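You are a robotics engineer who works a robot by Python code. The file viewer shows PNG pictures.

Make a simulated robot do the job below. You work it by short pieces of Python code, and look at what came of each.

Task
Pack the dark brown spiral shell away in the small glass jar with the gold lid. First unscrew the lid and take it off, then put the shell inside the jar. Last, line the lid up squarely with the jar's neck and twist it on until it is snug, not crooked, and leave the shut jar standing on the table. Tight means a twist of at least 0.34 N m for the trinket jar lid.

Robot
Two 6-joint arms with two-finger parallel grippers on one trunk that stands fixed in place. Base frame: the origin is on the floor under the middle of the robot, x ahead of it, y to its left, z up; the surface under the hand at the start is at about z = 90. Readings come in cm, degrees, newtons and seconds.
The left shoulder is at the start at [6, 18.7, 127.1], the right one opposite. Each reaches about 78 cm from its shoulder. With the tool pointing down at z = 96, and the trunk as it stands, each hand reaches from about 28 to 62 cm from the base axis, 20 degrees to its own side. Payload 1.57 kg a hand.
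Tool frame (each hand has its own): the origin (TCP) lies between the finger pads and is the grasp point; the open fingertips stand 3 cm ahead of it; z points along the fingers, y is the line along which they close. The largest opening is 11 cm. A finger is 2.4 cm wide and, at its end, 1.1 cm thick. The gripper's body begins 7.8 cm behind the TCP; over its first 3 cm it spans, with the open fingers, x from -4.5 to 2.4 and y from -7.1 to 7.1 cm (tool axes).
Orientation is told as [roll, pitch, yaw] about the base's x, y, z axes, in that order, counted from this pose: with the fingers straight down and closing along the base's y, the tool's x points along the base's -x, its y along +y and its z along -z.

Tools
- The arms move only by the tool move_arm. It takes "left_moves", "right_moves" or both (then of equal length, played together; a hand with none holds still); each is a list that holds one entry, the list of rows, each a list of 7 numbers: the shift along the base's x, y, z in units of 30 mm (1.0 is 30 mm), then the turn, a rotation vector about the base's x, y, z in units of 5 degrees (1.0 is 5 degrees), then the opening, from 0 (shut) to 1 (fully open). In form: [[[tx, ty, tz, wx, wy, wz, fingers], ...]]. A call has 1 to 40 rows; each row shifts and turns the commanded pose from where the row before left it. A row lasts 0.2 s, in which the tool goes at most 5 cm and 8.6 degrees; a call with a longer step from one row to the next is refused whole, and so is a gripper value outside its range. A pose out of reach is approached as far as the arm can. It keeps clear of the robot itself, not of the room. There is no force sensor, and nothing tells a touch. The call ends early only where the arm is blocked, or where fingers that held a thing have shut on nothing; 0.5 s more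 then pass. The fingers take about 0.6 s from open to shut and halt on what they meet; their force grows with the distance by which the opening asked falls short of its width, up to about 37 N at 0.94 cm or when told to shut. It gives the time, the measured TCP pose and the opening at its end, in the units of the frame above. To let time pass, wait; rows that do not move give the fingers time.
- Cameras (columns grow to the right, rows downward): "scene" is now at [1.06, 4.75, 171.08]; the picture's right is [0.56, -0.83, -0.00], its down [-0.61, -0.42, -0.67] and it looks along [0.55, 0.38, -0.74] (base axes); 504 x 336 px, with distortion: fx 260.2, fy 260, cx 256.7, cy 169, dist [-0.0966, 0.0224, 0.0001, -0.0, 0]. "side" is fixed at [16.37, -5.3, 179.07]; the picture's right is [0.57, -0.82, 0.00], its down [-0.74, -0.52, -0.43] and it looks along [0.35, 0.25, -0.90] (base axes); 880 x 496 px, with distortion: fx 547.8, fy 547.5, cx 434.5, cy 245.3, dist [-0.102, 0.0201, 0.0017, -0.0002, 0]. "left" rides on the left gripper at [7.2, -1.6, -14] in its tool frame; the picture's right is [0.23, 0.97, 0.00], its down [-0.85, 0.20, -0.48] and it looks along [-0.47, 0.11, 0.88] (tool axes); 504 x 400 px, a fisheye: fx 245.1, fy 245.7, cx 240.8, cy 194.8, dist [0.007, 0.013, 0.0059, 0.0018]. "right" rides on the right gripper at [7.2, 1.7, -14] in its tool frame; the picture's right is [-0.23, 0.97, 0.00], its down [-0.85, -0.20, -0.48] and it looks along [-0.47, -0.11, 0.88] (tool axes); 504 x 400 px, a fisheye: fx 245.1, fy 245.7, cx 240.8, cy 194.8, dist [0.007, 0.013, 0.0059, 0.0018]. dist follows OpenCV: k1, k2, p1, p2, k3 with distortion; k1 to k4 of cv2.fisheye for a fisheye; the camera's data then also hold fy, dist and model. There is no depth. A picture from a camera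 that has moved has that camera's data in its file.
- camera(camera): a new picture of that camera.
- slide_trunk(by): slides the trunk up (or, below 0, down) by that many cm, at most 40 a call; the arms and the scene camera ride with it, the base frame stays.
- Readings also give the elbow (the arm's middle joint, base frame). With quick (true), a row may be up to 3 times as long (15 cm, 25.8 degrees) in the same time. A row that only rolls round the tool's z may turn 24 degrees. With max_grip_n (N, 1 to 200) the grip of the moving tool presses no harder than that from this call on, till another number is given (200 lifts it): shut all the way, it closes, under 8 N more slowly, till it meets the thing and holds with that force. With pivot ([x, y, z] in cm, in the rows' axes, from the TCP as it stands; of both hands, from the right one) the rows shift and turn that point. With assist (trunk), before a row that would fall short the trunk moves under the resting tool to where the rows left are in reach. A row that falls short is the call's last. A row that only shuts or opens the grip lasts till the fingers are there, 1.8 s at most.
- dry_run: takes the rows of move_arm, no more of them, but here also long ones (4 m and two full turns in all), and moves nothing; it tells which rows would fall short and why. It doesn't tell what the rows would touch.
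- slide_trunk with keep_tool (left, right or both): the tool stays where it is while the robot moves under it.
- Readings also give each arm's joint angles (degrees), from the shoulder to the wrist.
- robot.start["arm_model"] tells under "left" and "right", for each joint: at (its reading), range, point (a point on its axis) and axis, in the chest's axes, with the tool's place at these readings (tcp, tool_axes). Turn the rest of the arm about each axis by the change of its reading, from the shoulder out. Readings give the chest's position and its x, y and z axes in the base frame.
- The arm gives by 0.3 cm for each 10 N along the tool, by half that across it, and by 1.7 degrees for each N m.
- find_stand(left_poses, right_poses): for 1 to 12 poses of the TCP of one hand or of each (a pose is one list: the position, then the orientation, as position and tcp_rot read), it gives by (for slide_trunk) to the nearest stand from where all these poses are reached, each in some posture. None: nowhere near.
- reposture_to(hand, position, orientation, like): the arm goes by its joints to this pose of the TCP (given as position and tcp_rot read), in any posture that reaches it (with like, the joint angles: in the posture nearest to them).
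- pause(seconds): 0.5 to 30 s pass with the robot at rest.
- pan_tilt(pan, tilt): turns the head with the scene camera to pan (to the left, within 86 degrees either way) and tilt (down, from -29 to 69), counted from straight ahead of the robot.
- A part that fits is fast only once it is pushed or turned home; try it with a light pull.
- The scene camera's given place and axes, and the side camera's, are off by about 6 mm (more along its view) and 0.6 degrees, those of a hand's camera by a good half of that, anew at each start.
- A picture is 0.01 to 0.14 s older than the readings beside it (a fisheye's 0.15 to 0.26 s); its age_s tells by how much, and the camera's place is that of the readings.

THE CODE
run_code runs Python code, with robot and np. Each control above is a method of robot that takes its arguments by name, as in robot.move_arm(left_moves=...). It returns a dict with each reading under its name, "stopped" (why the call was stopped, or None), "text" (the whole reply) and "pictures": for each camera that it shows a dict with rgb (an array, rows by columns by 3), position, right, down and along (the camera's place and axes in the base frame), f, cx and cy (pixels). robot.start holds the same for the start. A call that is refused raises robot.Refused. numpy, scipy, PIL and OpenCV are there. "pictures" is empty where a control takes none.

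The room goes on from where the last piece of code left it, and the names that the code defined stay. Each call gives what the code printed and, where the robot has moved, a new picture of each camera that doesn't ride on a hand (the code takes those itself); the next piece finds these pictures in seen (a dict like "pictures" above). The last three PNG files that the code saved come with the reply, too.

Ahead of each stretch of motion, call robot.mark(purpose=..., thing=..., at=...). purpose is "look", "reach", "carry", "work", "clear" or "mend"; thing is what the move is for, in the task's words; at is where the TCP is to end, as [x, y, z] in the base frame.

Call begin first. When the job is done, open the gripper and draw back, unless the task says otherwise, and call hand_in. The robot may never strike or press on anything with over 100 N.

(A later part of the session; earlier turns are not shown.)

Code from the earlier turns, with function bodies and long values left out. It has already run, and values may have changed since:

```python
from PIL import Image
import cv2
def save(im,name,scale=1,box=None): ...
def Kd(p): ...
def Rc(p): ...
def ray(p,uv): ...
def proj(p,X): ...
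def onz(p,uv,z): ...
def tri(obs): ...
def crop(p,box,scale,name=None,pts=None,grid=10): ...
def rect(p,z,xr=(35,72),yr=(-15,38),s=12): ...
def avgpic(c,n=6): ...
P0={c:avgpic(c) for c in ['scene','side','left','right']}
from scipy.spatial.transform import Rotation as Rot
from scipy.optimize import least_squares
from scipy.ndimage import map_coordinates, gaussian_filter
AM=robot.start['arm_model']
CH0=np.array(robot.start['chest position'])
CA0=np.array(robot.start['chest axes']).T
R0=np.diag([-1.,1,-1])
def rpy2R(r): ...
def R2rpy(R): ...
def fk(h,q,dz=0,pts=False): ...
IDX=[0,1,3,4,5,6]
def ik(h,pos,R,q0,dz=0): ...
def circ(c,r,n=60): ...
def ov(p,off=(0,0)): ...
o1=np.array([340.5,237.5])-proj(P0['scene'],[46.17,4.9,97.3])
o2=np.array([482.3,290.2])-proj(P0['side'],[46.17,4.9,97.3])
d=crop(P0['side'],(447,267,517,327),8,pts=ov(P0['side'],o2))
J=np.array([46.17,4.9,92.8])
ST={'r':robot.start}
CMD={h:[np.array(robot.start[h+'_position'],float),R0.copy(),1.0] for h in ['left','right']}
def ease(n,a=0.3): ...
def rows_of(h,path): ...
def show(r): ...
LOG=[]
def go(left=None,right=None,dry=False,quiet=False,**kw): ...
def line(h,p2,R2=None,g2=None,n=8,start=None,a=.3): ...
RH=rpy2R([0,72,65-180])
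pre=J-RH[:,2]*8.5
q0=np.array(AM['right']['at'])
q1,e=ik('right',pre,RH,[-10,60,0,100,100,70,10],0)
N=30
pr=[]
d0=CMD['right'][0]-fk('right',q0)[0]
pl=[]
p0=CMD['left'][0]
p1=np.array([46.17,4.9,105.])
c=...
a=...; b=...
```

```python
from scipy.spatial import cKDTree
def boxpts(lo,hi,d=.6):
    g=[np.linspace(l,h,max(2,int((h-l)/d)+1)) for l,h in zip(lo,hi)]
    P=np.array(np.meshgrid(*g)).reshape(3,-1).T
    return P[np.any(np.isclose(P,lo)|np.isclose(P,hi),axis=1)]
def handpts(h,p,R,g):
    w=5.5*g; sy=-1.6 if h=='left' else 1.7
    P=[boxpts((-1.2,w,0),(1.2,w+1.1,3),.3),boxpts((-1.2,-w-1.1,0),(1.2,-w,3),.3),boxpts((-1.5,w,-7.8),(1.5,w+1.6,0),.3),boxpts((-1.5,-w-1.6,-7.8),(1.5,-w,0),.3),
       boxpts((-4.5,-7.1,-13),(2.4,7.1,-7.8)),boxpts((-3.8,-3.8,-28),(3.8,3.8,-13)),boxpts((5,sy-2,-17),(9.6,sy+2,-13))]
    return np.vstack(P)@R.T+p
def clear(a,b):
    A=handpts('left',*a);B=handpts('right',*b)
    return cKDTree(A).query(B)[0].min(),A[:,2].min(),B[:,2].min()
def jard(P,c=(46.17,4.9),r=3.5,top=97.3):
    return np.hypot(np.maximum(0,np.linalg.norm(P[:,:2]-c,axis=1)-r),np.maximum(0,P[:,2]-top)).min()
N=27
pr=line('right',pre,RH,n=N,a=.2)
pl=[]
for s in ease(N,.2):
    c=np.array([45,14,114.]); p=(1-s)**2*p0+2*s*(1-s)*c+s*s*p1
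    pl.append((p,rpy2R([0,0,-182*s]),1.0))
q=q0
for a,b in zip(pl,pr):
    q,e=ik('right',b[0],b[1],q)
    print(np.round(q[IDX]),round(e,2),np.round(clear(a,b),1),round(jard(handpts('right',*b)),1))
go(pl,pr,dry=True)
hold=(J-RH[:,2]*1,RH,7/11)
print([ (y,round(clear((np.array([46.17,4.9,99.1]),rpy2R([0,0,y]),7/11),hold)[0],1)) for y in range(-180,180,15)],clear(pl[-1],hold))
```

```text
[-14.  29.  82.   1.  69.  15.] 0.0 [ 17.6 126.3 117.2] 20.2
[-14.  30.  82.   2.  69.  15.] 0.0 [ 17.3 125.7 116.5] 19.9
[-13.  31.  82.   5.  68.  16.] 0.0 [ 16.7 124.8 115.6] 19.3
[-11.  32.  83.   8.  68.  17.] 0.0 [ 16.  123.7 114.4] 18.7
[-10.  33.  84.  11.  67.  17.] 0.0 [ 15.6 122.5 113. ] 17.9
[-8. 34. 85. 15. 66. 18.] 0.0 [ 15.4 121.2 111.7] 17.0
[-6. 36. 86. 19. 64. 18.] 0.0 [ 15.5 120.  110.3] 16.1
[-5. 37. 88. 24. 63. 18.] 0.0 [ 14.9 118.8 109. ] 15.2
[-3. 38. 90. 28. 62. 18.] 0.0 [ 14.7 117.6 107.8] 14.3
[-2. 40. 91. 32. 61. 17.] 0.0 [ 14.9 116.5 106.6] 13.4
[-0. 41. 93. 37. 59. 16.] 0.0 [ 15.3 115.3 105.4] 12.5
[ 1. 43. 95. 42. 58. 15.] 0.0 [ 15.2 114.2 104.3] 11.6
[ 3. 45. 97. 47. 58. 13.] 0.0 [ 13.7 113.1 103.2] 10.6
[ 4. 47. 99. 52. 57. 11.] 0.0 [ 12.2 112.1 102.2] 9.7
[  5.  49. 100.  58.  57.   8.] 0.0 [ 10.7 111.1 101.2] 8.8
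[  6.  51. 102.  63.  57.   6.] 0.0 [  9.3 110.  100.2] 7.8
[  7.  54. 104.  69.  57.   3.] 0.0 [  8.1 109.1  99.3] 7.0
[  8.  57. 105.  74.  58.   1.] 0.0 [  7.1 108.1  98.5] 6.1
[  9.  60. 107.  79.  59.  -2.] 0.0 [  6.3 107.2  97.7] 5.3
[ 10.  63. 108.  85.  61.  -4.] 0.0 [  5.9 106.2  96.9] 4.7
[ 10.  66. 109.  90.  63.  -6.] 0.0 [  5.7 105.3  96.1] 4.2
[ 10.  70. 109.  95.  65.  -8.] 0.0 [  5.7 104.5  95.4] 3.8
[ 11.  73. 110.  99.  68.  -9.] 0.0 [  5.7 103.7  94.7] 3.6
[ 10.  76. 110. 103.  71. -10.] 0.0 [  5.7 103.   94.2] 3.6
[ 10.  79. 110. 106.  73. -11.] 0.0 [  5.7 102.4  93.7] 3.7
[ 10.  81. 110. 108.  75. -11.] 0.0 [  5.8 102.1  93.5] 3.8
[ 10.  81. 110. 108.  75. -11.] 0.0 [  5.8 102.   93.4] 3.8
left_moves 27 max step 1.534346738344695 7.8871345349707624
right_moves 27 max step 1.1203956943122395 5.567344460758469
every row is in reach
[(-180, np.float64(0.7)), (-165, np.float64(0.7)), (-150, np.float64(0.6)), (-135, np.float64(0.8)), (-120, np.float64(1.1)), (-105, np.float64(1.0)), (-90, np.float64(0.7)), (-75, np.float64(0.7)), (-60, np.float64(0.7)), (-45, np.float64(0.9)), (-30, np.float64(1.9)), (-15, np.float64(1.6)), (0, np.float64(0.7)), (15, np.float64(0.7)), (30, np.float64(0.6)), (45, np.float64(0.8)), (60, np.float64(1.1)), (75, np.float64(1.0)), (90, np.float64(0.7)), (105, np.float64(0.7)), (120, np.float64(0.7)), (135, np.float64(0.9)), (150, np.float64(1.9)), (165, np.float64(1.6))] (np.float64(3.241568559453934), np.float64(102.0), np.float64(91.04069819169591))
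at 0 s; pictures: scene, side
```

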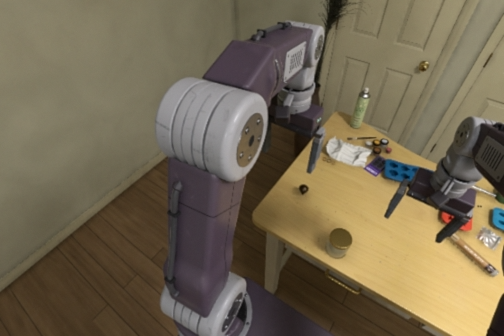

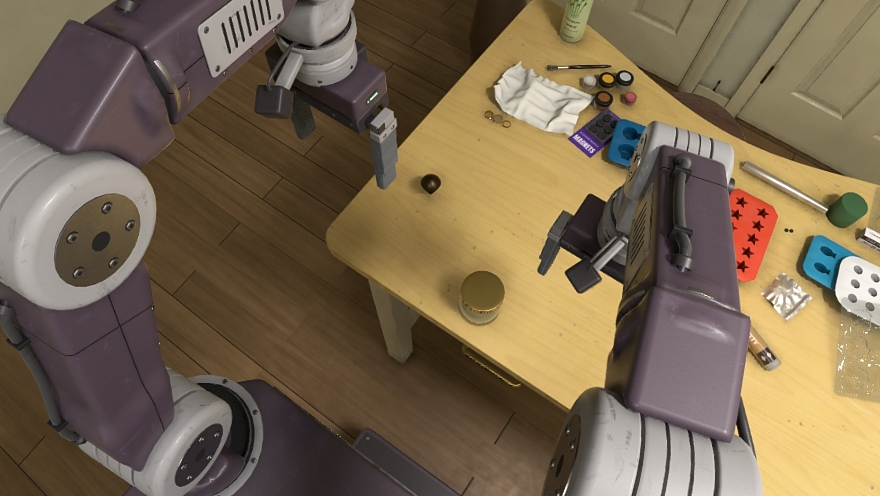

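```python
pl=[(p,R,1-(2/11)*s) for (p,R,g),s in zip(pl,ease(N,.2))]
robot.mark(purpose='reach',thing='small glass jar and its gold lid',at=[float(x) for x in p1])
r=go(pl,pr)
P1={c:avgpic(c) for c in ['scene','side','left','right']}; S1=r
save(P1['left']['rgb'],'a.png',2);save(P1['right']['rgb'],'b.png',2)
```

```text
left [45.95, 4.8, 105.19] [0.1, 0.1, 178.1] gap 8.92 q [-19.2, 44.0, 0.0, 92.1, 0.1, 43.6, -162.9] dp [-0.22 -0.1   0.19] dr [-0.1 -0.1  0.1]
right [42.96, -2.41, 95.52] [-0.3, 71.7, -115.1] gap 11.02 q [9.7, 80.3, 0.0, 110.3, 108.2, 74.8, -10.6] dp [0.21 0.02 0.09] dr [-0.23  0.21  0.19]
t 6.6 stopped None chest [0.2, -0.01, 127.16]
at 7 s; pictures: scene, side, a.png, b.png
```

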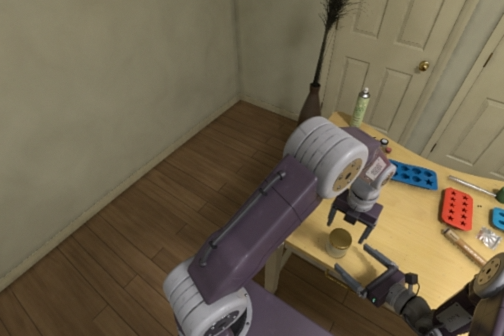

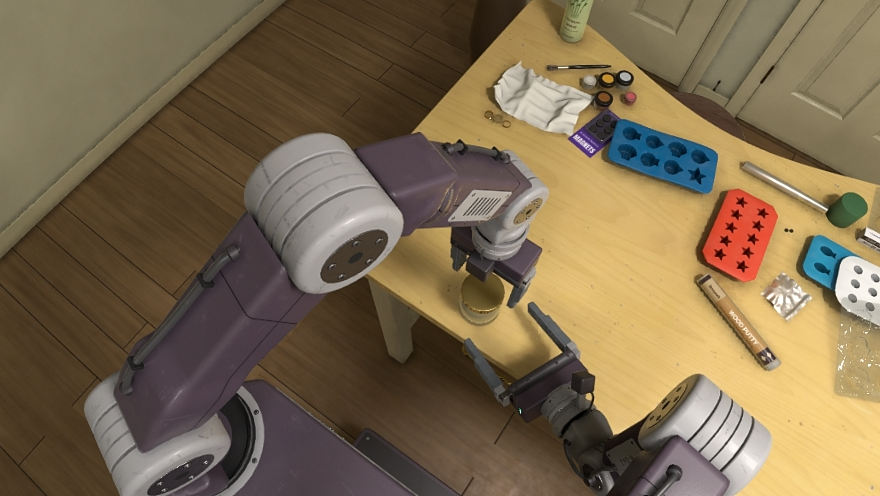

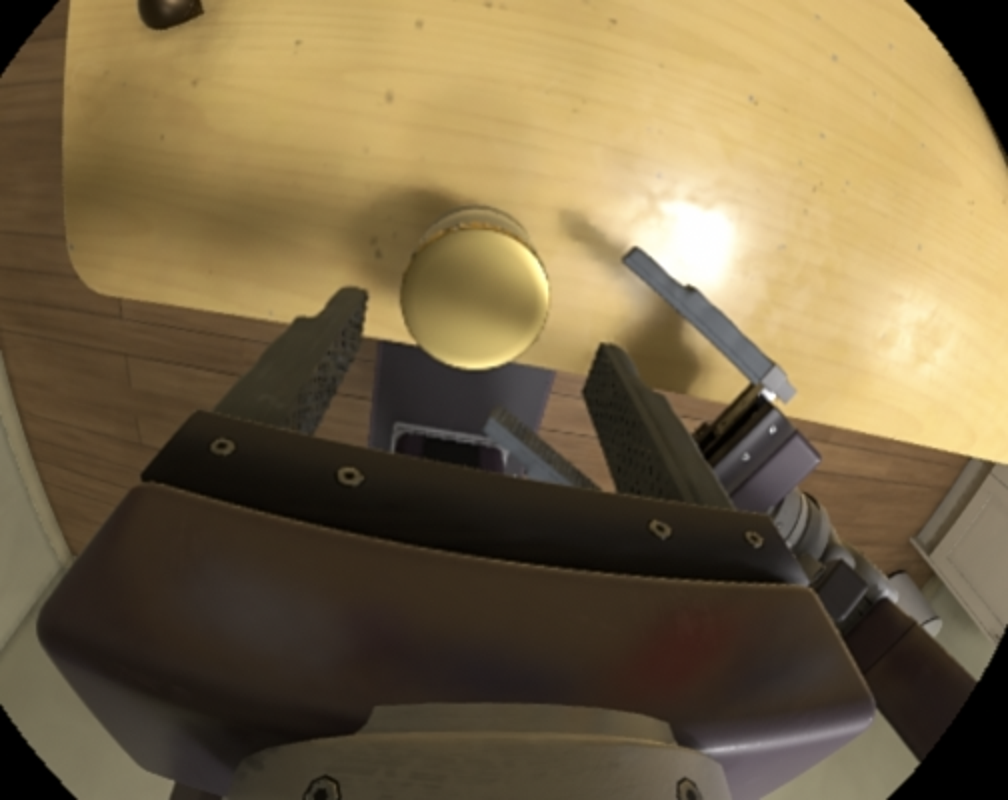

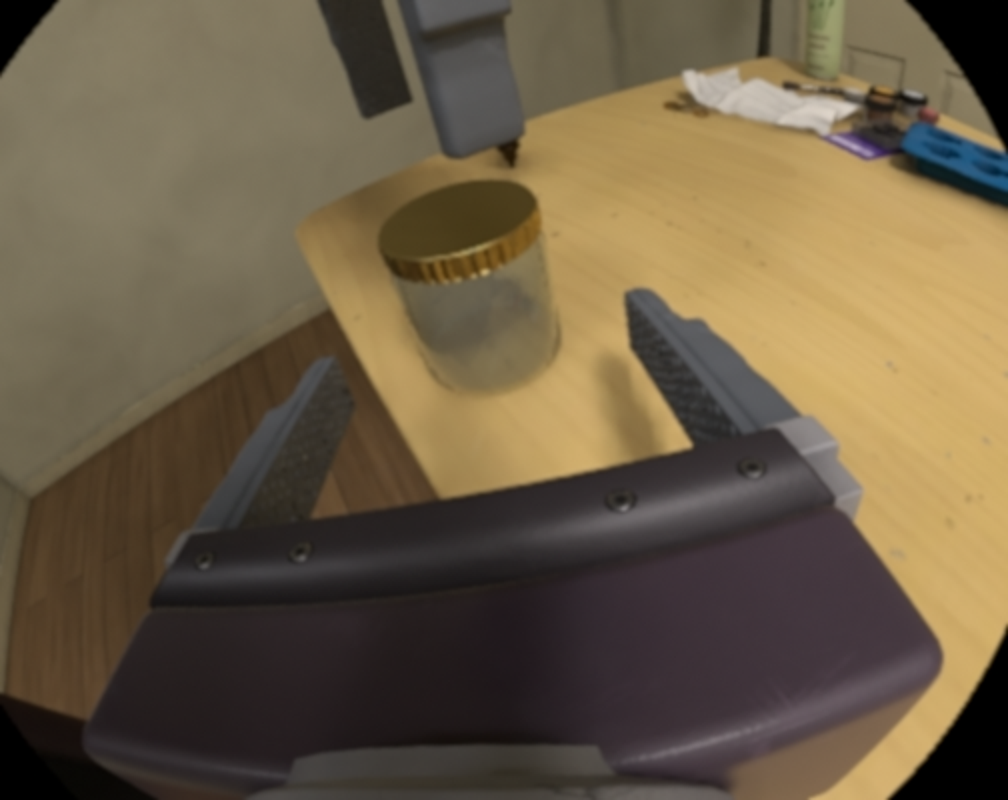

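```python
def fing(S,h,zs=(3,0)):
    p=np.array(S[h+'_position']);R=rpy2R(S[h+'_tcp_rot']);w=S[h+'_finger_gap']/2
    P=[]
    for s in (-1,1):
        for x in np.linspace(-1.2,1.2,9): P+= [(x,s*w,3),(x,s*(w+1.1),3)]
        for z in np.linspace(0,3,7): P+=[(1.2,s*w,z),(-1.2,s*w,z)]
    return np.array(P)@R.T+p
def ovf(p,S): return [((255,0,255),proj(p,fing(S,'left'))),((255,255,255),proj(p,fing(S,'right')))]
crop(P1['left'],(140,90,350,240),6,'a.png',pts=ov(P1['left'])+ovf(P1['left'],S1));
crop(P1['right'],(140,20,350,220),6,'b.png',pts=ov(P1['right'])+ovf(P1['right'],S1));
def hp(I):
    g=I.astype(float).mean(2); h=gaussian_filter(g,1)/np.maximum(gaussian_filter(g,12),1)
    return np.clip(128+(h-1)*900,0,255).astype(np.uint8)
L=[hp(rect(p,90,(38,70),(-25,36),10)) for p in (P0['left'],P0['right'],P1['left'],P1['right'],P0['side'],P1['side'])]
Image.fromarray(np.vstack([np.hstack(L[i:i+2]) for i in (0,2,4)])).save('c.png')
```

```text
at 7 s; pictures: a.png, b.png, c.png
```

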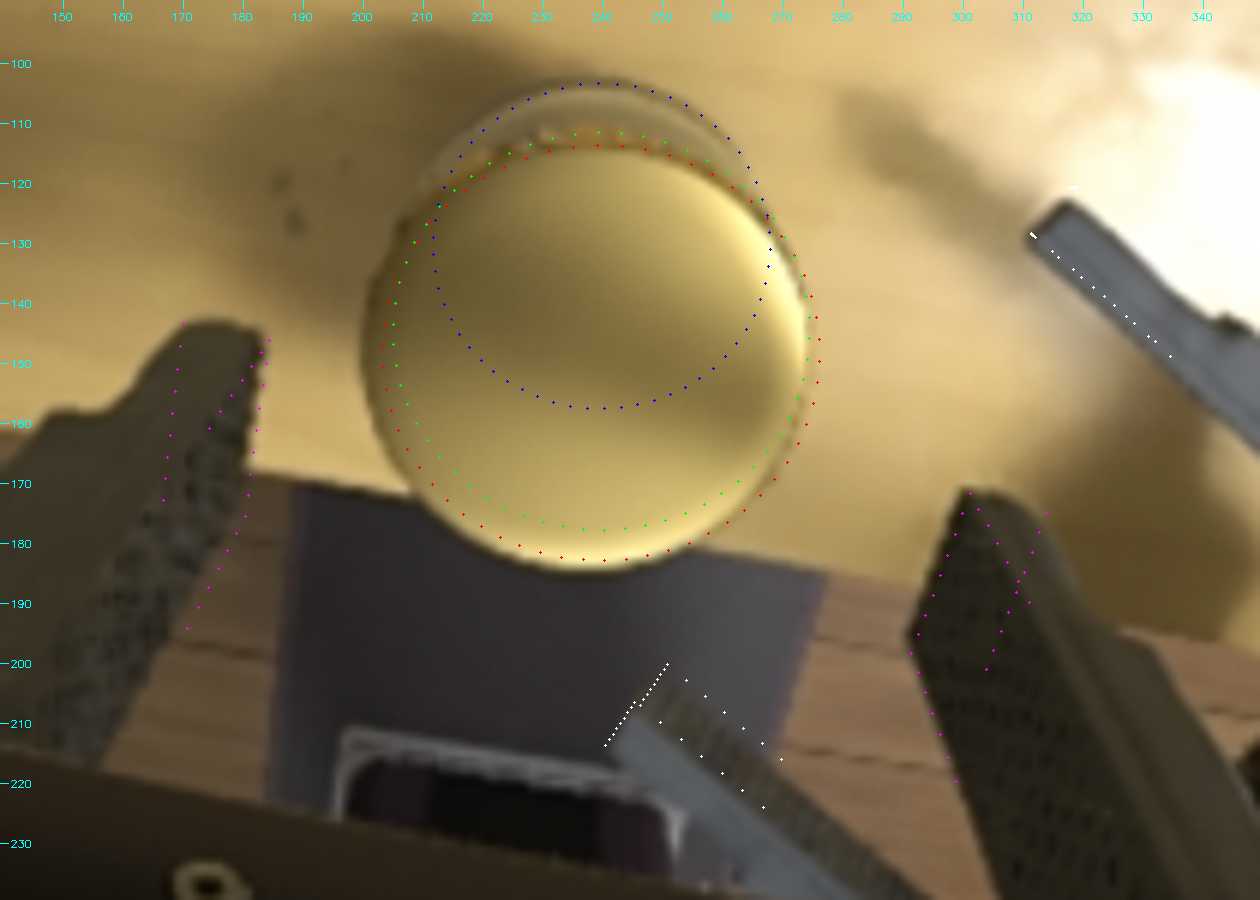

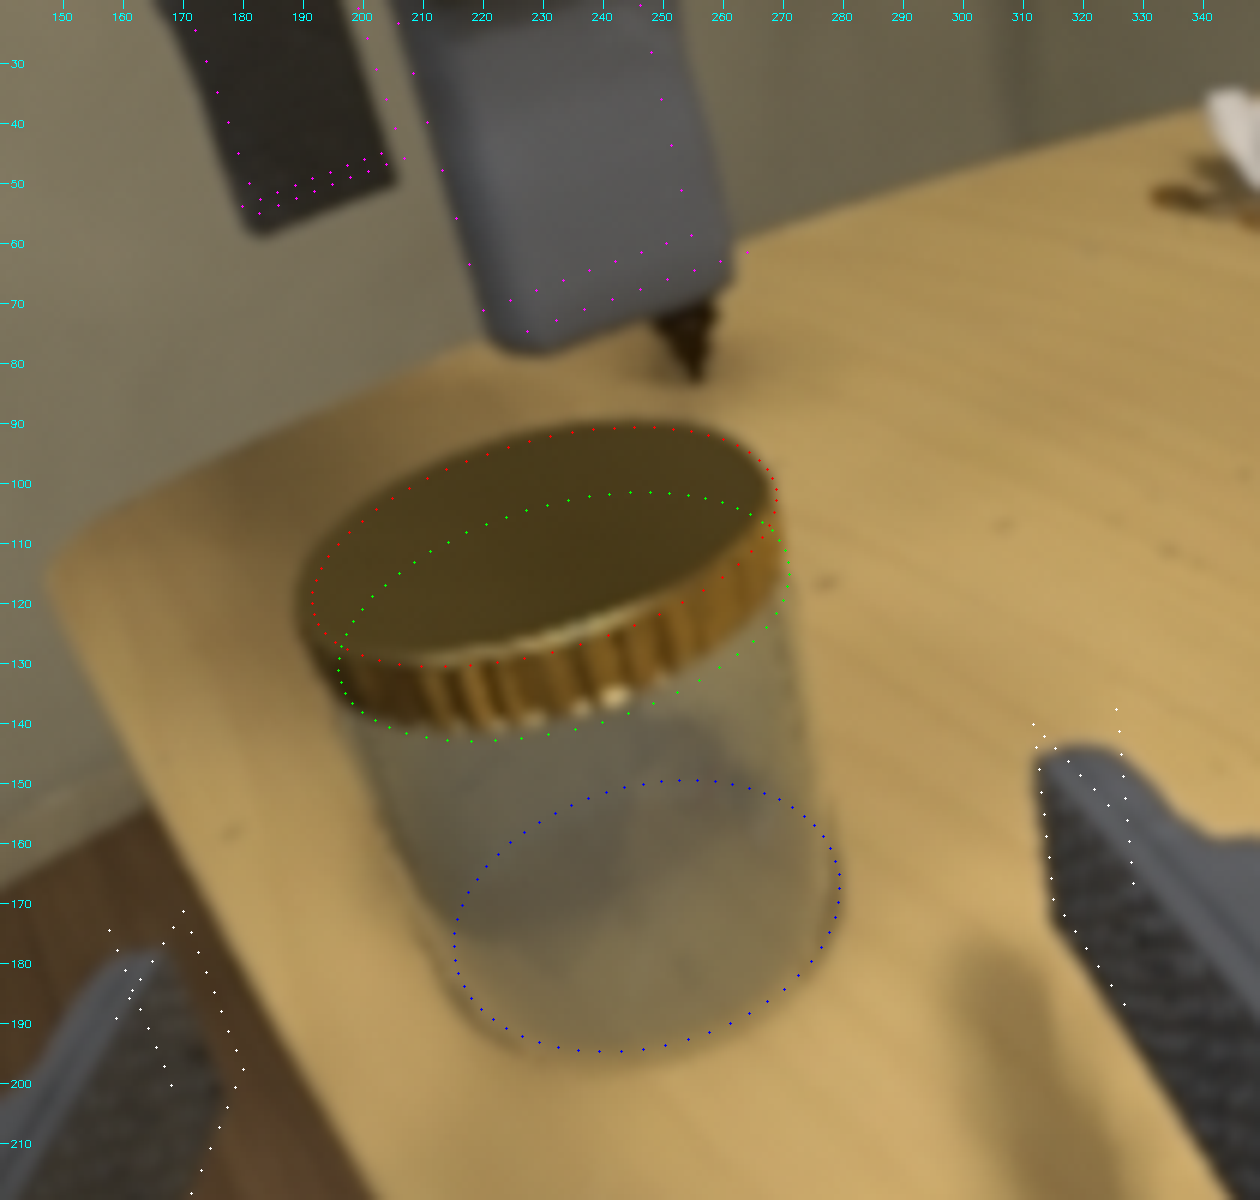

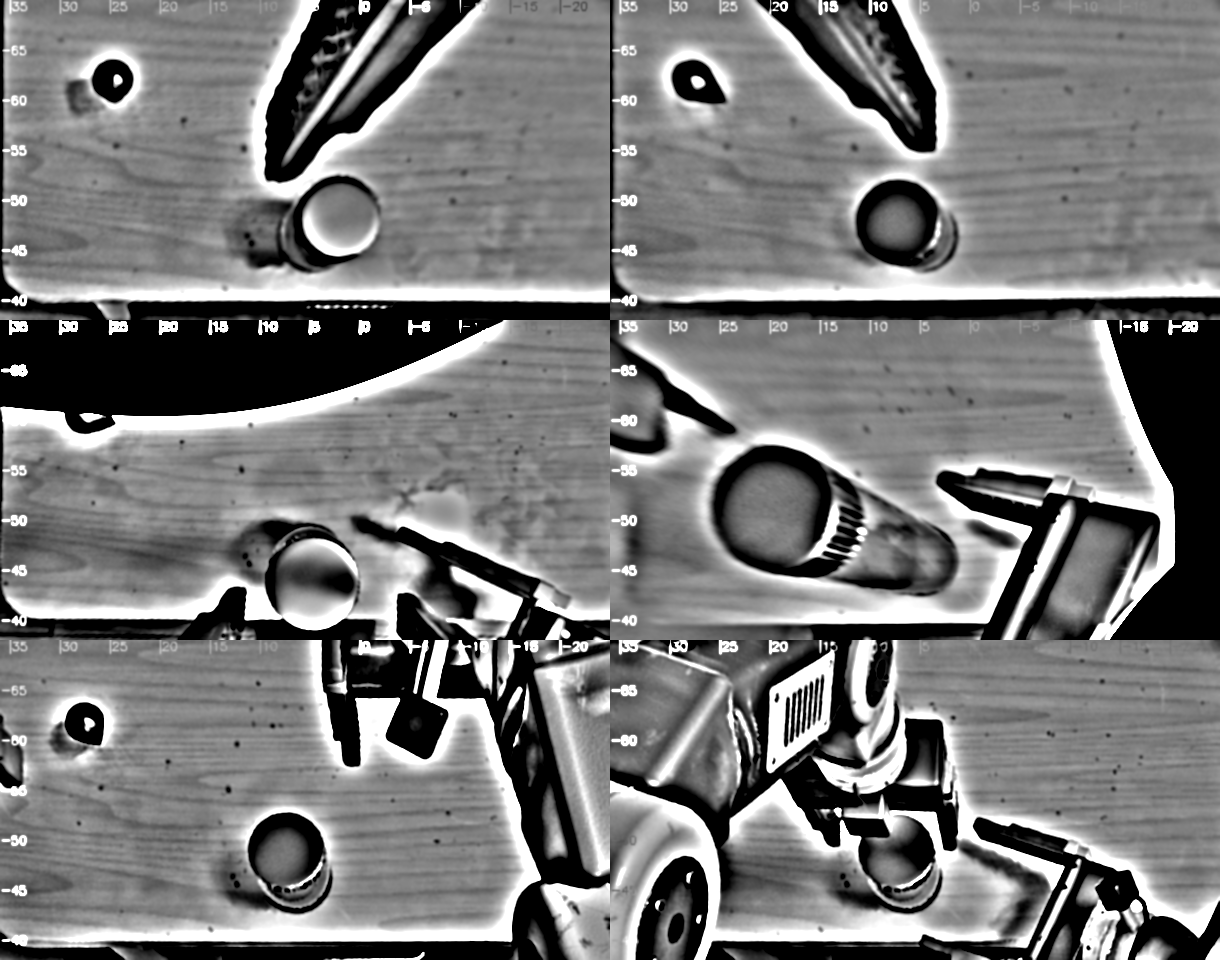

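```python
def corr(p,x):
    R=Rc(p); q=dict(p); q['position']=p['position']+R@x[:3]
    R2=R@Rot.from_rotvec(np.radians(x[3:6])).as_matrix()
    q['right'],q['down'],q['along']=R2.T; return q
SP=np.array([(55.1,11.7),(57.9,17.7),(45.6,11.0),(46.4,11.4),(52.0,-4.9),(49.9,-9.2),(55.4,24.3),(60.6,-9.6),(57.8,-13.6),(52.5,-15.8),(42.0,12.9),(65.8,8.7),(58.2,7.3),(56.9,-3.9),(66.4,-12.5),(62.3,-20.4)])
def speck(p,xy,off=(0,0),w=.55):
    s=20; I=rect2(p,xy[0]+off[0],xy[1]+off[1],1.5,s)
    if I is None: return None
    g=I[...,0]; h=gaussian_filter(g,2.2)/gaussian_filter(g,9)-1
    n=len(h)//2;k=int(w*s); sub=h[n-k:n+k+1,n-k:n+k+1]; i,j=np.unravel_index(sub.argmin(),sub.shape)
    if sub.min()>-.018 or sub.min()<-.2 or min(i,j)==0 or max(i,j)==2*k or g.min()<.6*np.median(g) or np.median(I[...,0]-I[...,2])<40: return None
    return proj(p,[xy[0]+off[0]+(i-k)/s,xy[1]+off[1]+(j-k)/s,90])
def rect2(p,x,y,w,s):
    a=np.arange(-int(w*s),int(w*s)+1)/s; X,Y=np.meshgrid(x+a,y+a,indexing='ij')
    uv=proj(p,np.c_[X.ravel(),Y.ravel(),np.full(X.size,90.)]).reshape(*X.shape,2).astype(np.float32)
    H,W=p['rgb'].shape[:2]
    if uv.min()<1 or uv[...,0].max()>W-2 or uv[...,1].max()>H-2: return None
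    return cv2.remap(p['rgb'].astype(np.float32),uv[...,0],uv[...,1],cv2.INTER_CUBIC)
def edges(p,c,r,sel=None,w=4,off=(0,0),n=72,thr=6):
    C=circ(c,r,n); uv=proj(p,C)+off; t=np.roll(uv,-1,0)-np.roll(uv,1,0); nr=np.c_[t[:,1],-t[:,0]]; nr/=np.linalg.norm(nr,axis=1)[:,None]
    rad=(C-np.array(c))[:,:2]/r; facing=((p['position'][:2]-C[:,:2])*rad).sum(1)
    out=[]; s=np.arange(-w,w+.01,.1)
    for i in range(n):
        if sel=='far' and facing[i]>-.3: continue
        if sel=='near' and facing[i]<3: continue
        pts=uv[i]+s[:,None]*nr[i]
        prof=np.array([map_coordinates(p['rgb'][...,k],[pts[:,1],pts[:,0]],order=1) for k in range(3)])
        g=np.linalg.norm(gaussian_filter(prof,(0,7),order=(0,1),mode='nearest'),axis=0)*10
        k=g.argmax()
        if g[k]>thr and 3<k<len(s)-4: out.append(pts[k])
    return np.array(out)
V=[('left',P0['left']),('right',P0['right']),('left',P1['left']),('right',P1['right']),('side',P0['side']),('side',P1['side']),('scene',P0['scene'])]
OB=[];ED=[]
for vi,(c,p) in enumerate(V):
    off={'side':(0,1.45),'scene':(.7,-.5)}.get(c,(0,0))
    for si,xy in enumerate(SP):
        uv=speck(p,xy,off)
        if uv is not None: OB.append((vi,si,uv))
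    if vi!=5: ED.append((vi,edges(p,(46.12,5.0,97.3),3.5,'far',off={'side':o2,'scene':o1}.get(c,(0,0)),w=3)))
print([(vi,sum(o[0]==vi for o in OB)) for vi in range(len(V))],[len(e[1]) for e in ED])
def tp(S,h,x,s,z=3): return np.array(S[h+'_position'])+rpy2R(S[h+'_tcp_rot'])@[x,s*S[h+'_finger_gap']/2,z]
FP=[(2,tp(S1,'left',1.2,-1),(183.7,144.3)),(2,tp(S1,'left',1.2,1),(299.8,170.5)),(2,tp(S1,'left',-1.2,1),(290.7,195.5)),
    (3,tp(S1,'right',1.2,1),(311.5,145)),(3,tp(S1,'right',-1.2,1),(314.5,172)),(3,tp(S1,'right',1.2,-1),(167.5,177)),(3,tp(S1,'right',-1.2,-1),(177.5,202)),
    (3,tp(S1,'left',1.2,-1),(206,50.3)),(3,tp(S1,'left',-1.2,-1),(182.3,59.7))]
for v,X,uv in FP: print(np.round(proj(V[v][1],X),1),uv)
CI={'left':0,'right':1,'side':2,'scene':3}
def unpack(x):
    M=x[:24].reshape(4,6); Nn=x[24:24+6*len(V)].reshape(-1,6); k=24+6*len(V)
    return M,Nn,x[k:k+5],x[k+5:].reshape(-1,2)
def res(x):
    M,Nn,G,S=unpack(x); Q=[corr(p,M[CI[c]]+Nn[i]) for i,(c,p) in enumerate(V)]
    r=[(M[:2]/.25).ravel(),(M[2:]/.5).ravel(),(Nn/np.array([[.04]*3+[.07]*3 if c in('left','right') else [.001]*6 for c,p in V])).ravel(),(S-SP).ravel()/2,[(G[4]-90)/.5]]
    r+=[(proj(Q[v],[*S[s],G[4]])-uv)/.4 for v,s,uv in OB]
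    for v,e in ED:
        X=onz(Q[v],e,G[2]); d=X[:,:2]-G[:2]; rr=np.linalg.norm(d,axis=1); X2=X.copy(); X2[:,:2]=G[:2]+d/rr[:,None]*G[3]
        r.append(np.linalg.norm(proj(Q[v],X2)-e,axis=1)*np.sign(rr-G[3])/.8)
    r+=[(proj(Q[v],X)-uv)/1.0 for v,X,uv in FP]
    return np.concatenate(r)
x0=np.r_[np.zeros(24+6*len(V)),46.12,5.0,97.3,3.5,90,SP.ravel()]
sol=least_squares(res,x0,loss='soft_l1',max_nfev=25)
M,Nn,G,S=unpack(sol.x); sd=np.sqrt(np.diag(np.linalg.inv(sol.jac.T@sol.jac)))
print(np.round(M,2),np.round(Nn[:4],2),G,unpack(sd)[2],np.sqrt(np.mean(sol.fun**2)),np.sort(np.abs(sol.fun))[-8:])
```

```text
[(0, 7), (1, 5), (2, 6), (3, 3), (4, 9), (5, 6), (6, 8)] [40, 41, 47, 39, 38, 37]
[184.5 146.2] (183.7, 144.3)
[301.2 171.7] (299.8, 170.5)
[291.4 198.5] (290.7, 195.5)
[311.7 140.2] (311.5, 145)
[315.1 169.5] (314.5, 172)
[170.1 171.4] (167.5, 177)
[180.1 197.7] (177.5, 202)
[206.9  45.9] (206, 50.3)
[182.8  55. ] (182.3, 59.7)
[[ 0.09  0.18 -0.2   0.15  0.1   0.1 ]
 [ 0.07 -0.21 -0.09  0.12 -0.08  0.41]
 [ 0.07  0.08 -0.64 -0.33  0.64  0.25]
 [ 0.    0.11  0.34  0.01 -0.39  0.31]] [[ 0.   -0.    0.01 -0.01  0.02 -0.01]
 [ 0.03  0.02  0.   -0.01  0.04  0.03]
 [ 0.    0.01 -0.01  0.02 -0.01  0.02]
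 [-0.02 -0.02 -0.    0.02 -0.05 -0.01]] [46.17904593  5.04128143 97.71999896  3.46869608 90.00685858] [0.03251652 0.03739245 0.05731181 0.01748779 0.08366339] 0.5307441979760473 [1.64465719 1.65527612 1.98934411 2.7136125  2.9402331  3.07490851
 3.5399364  3.64294332]
at 7 s; pictures: none, as the robot has not moved
```

```python
MC={c:M[i].copy() for c,i in CI.items()}
def cpic(c,n=4): return corr(avgpic(c,n),MC[c])
JC=G[:2].copy()
def ov(p,zt=97.72,zb=96.45):
    return [((255,0,0),proj(p,circ((*JC,zt),3.47))),((0,255,0),proj(p,circ((*JC,zb),3.47))),((0,0,255),proj(p,circ((*JC,90),3.47)))]
pL=corr(P1['left'],MC['left']);pR=corr(P1['right'],MC['right'])
crop(pL,(140,90,350,240),6,'a.png',pts=ov(pL)+ovf(pL,S1));
crop(pR,(140,20,350,220),6,'b.png',pts=ov(pR)+ovf(pR,S1));
e=np.clip((pR['rgb']-60)*2,0,255); crop(e,(175,60,300,210),8,'c.png');
```

```text
at 7 s; pictures: a.png, b.png, c.png
```

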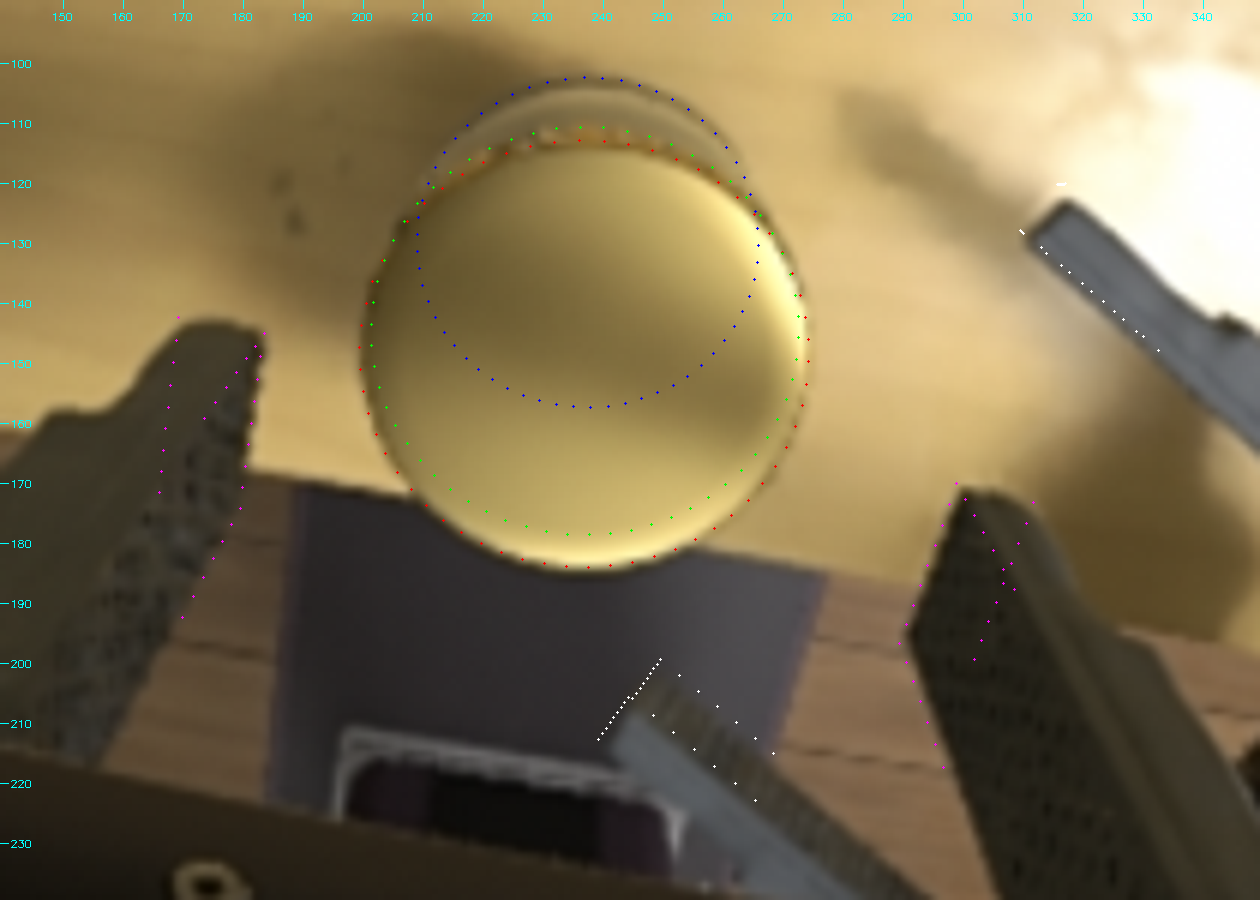

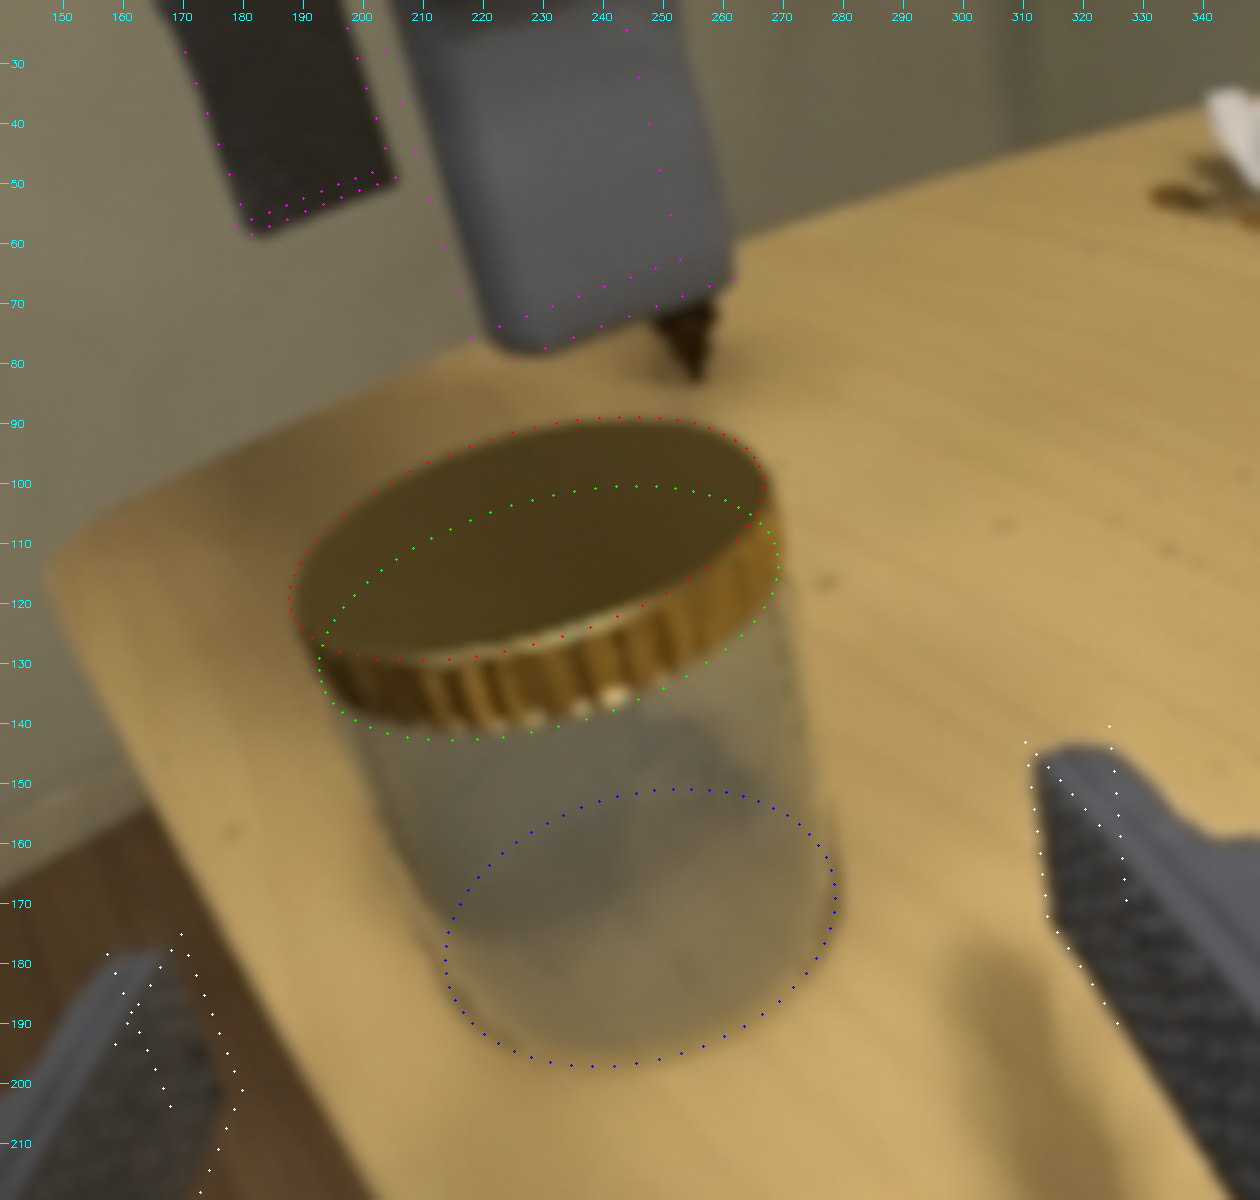

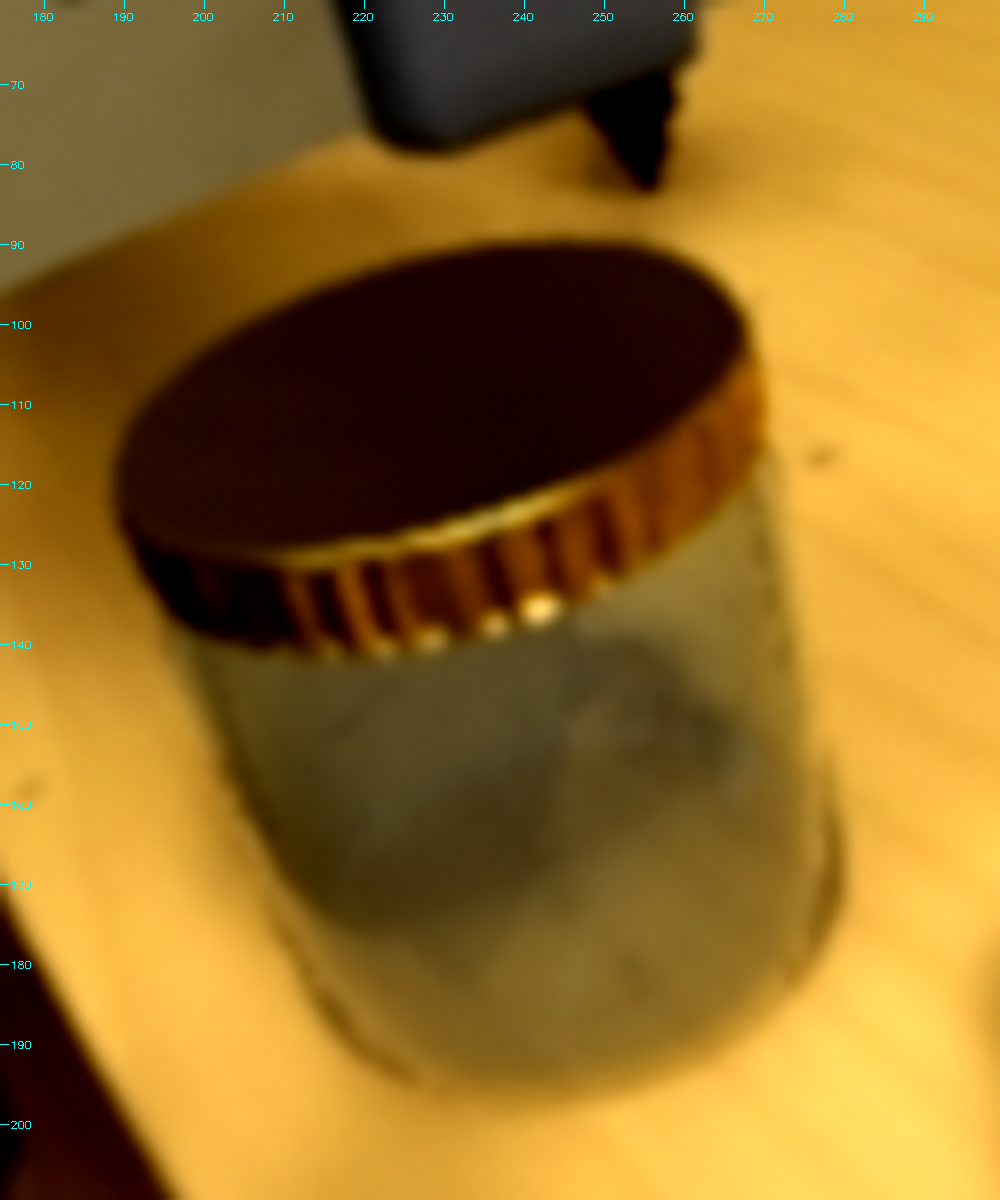

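```python
def resync(h):
    CMD[h][0]=np.array(ST['r'][h+'_position'],float)
resync('left');resync('right')
hp_=np.array([*JC,92.9])-RH[:,2]*1.0
robot.mark(purpose='reach',thing='small glass jar',at=[float(x) for x in hp_])
r=go(line('left',[*JC,99.72],n=9),line('right',hp_,g2=8.6/11,n=9))
print('right err in tool',(np.array(r['right_position'])-hp_)@RH)
pL=cpic('left');pR=cpic('right')
crop(pL,(140,90,350,240),5,'a.png',pts=ov(pL)+ovf(pL,r));
crop(pR,(100,20,400,280),4,'b.png',pts=ov(pR)+ovf(pR,r));
```

```text
left [46.21, 5.05, 99.71] [0.1, 0.0, 178.1] gap 8.92 q [-18.8, 51.6, 0.0, 91.6, 0.2, 36.6, -163.3] dp [ 0.03  0.01 -0.01] dr [-0.1  0.   0.1]
right [45.56, 4.13, 93.18] [0.0, 71.8, -114.8] gap 8.63 q [-3.6, 85.1, 0.0, 100.1, 119.9, 74.4, -4.9] dp [-0.22 -0.05 -0.03] dr [-0.18  0.08  0.2 ]
t 8.8 stopped None chest [0.22, 0.02, 127.16]
right err in tool [-0.06976682 -0.17592197 -0.12081923]
at 9 s; pictures: scene, side, a.png, b.png
```

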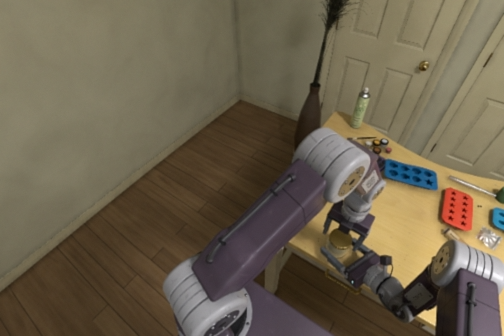

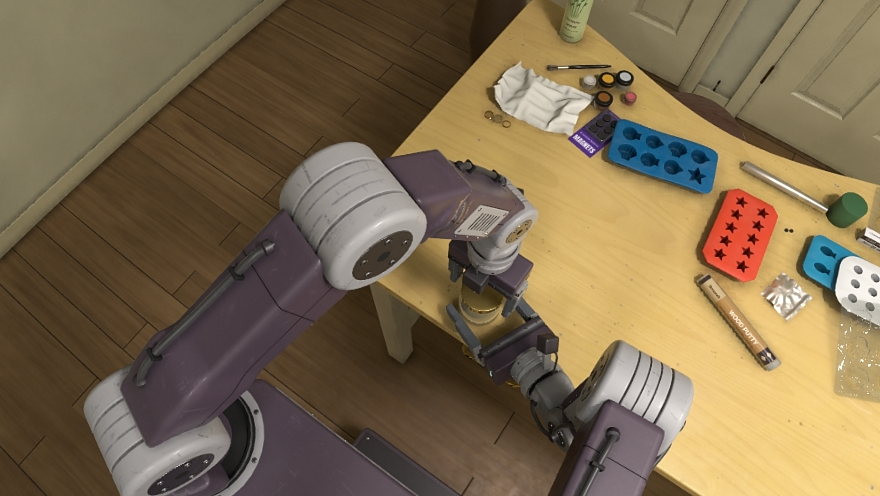

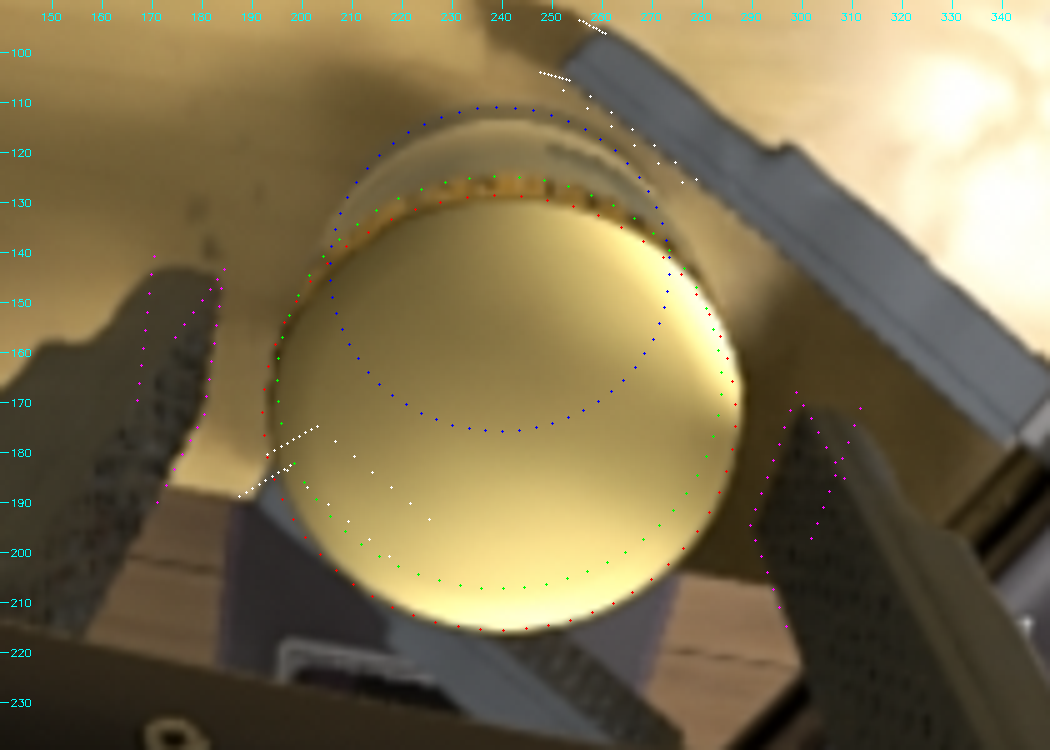

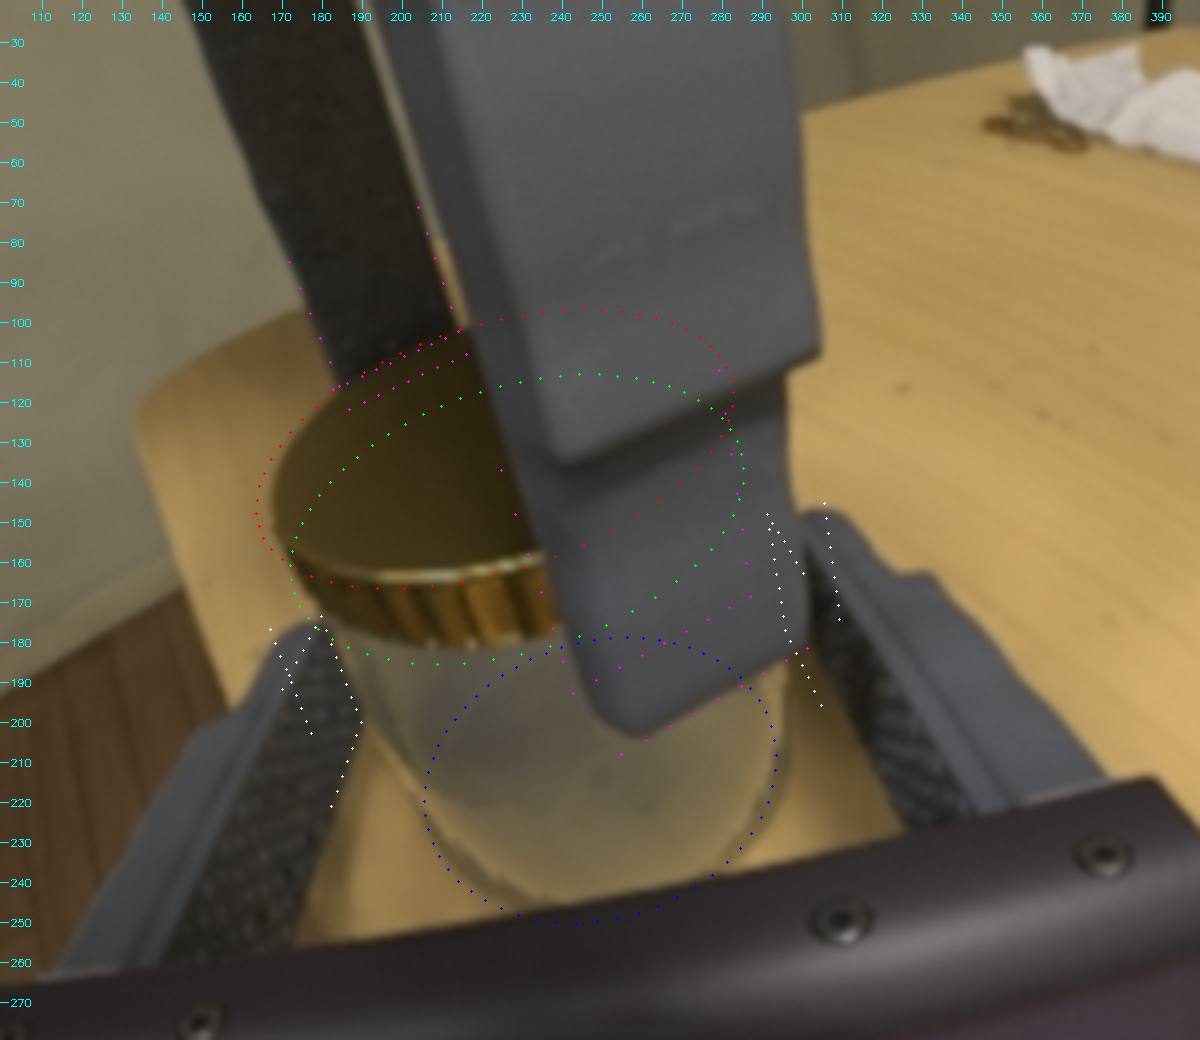

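```python
P2={'left':pL,'right':pR};S2=r
def fitc(p,e,z,r=None):
    X=onz(p,e,z)[:,:2]
    s=least_squares(lambda x:np.linalg.norm(X-x[:2],axis=1)-(x[2] if r is None else r),[*X.mean(0),3.5],loss='soft_l1',f_scale=.03)
    return np.round(s.x,3),round(np.std(s.fun),3),len(X)
print(fitc(pL,edges(pL,(*JC,97.72),3.47,'far'),97.72))
t=CMD['right'][0]+RH[:,1]*.22
r=go(right=[(t,RH,8.1/11),(t,RH,7.6/11),(t,RH,7.1/11),(t,RH,6.6/11),(t,RH,0)])
pL=cpic('left');pR=cpic('right')
print(fitc(pL,edges(pL,(*JC,97.72),3.47,'far'),97.72))
for h,p in (('left',pL),('right',pR)): print(h,'cam in tool',(p['position']-r[h+'_position'])@rpy2R(r[h+'_tcp_rot']))
crop(pL,(140,90,350,240),5,'a.png',pts=ov(pL)+ovf(pL,r));
crop(pR,(100,20,400,280),4,'b.png',pts=ov(pR)+ovf(pR,r));
```

```text
(array([46.233,  4.983,  3.49 ]), np.float64(0.071), 47)
left [46.22, 5.06, 99.73] [0.2, 0.1, 178.1] gap 8.92 q [-18.8, 51.6, 0.0, 91.6, 0.2, 36.6, -163.3] dp [0.04 0.02 0.01] dr [-0.2  -0.09  0.1 ]
right [45.94, 3.95, 93.32] [-0.4, 71.7, -115.3] gap 7.0 q [-3.4, 85.0, 0.0, 99.9, 119.6, 74.1, -4.4] dp [-0.04 -0.14  0.11] dr [-0.22  0.24  0.08]
t 10.5 stopped None chest [0.24, 0.03, 127.16]
(array([46.199,  5.   ,  3.487]), np.float64(0.038), 47)
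left cam in tool [  7.06569239  -1.51903261 -14.32267583]
right cam in tool [  7.13395221   1.62153548 -14.11604513]
at 11 s; pictures: scene, side, a.png, b.png
```

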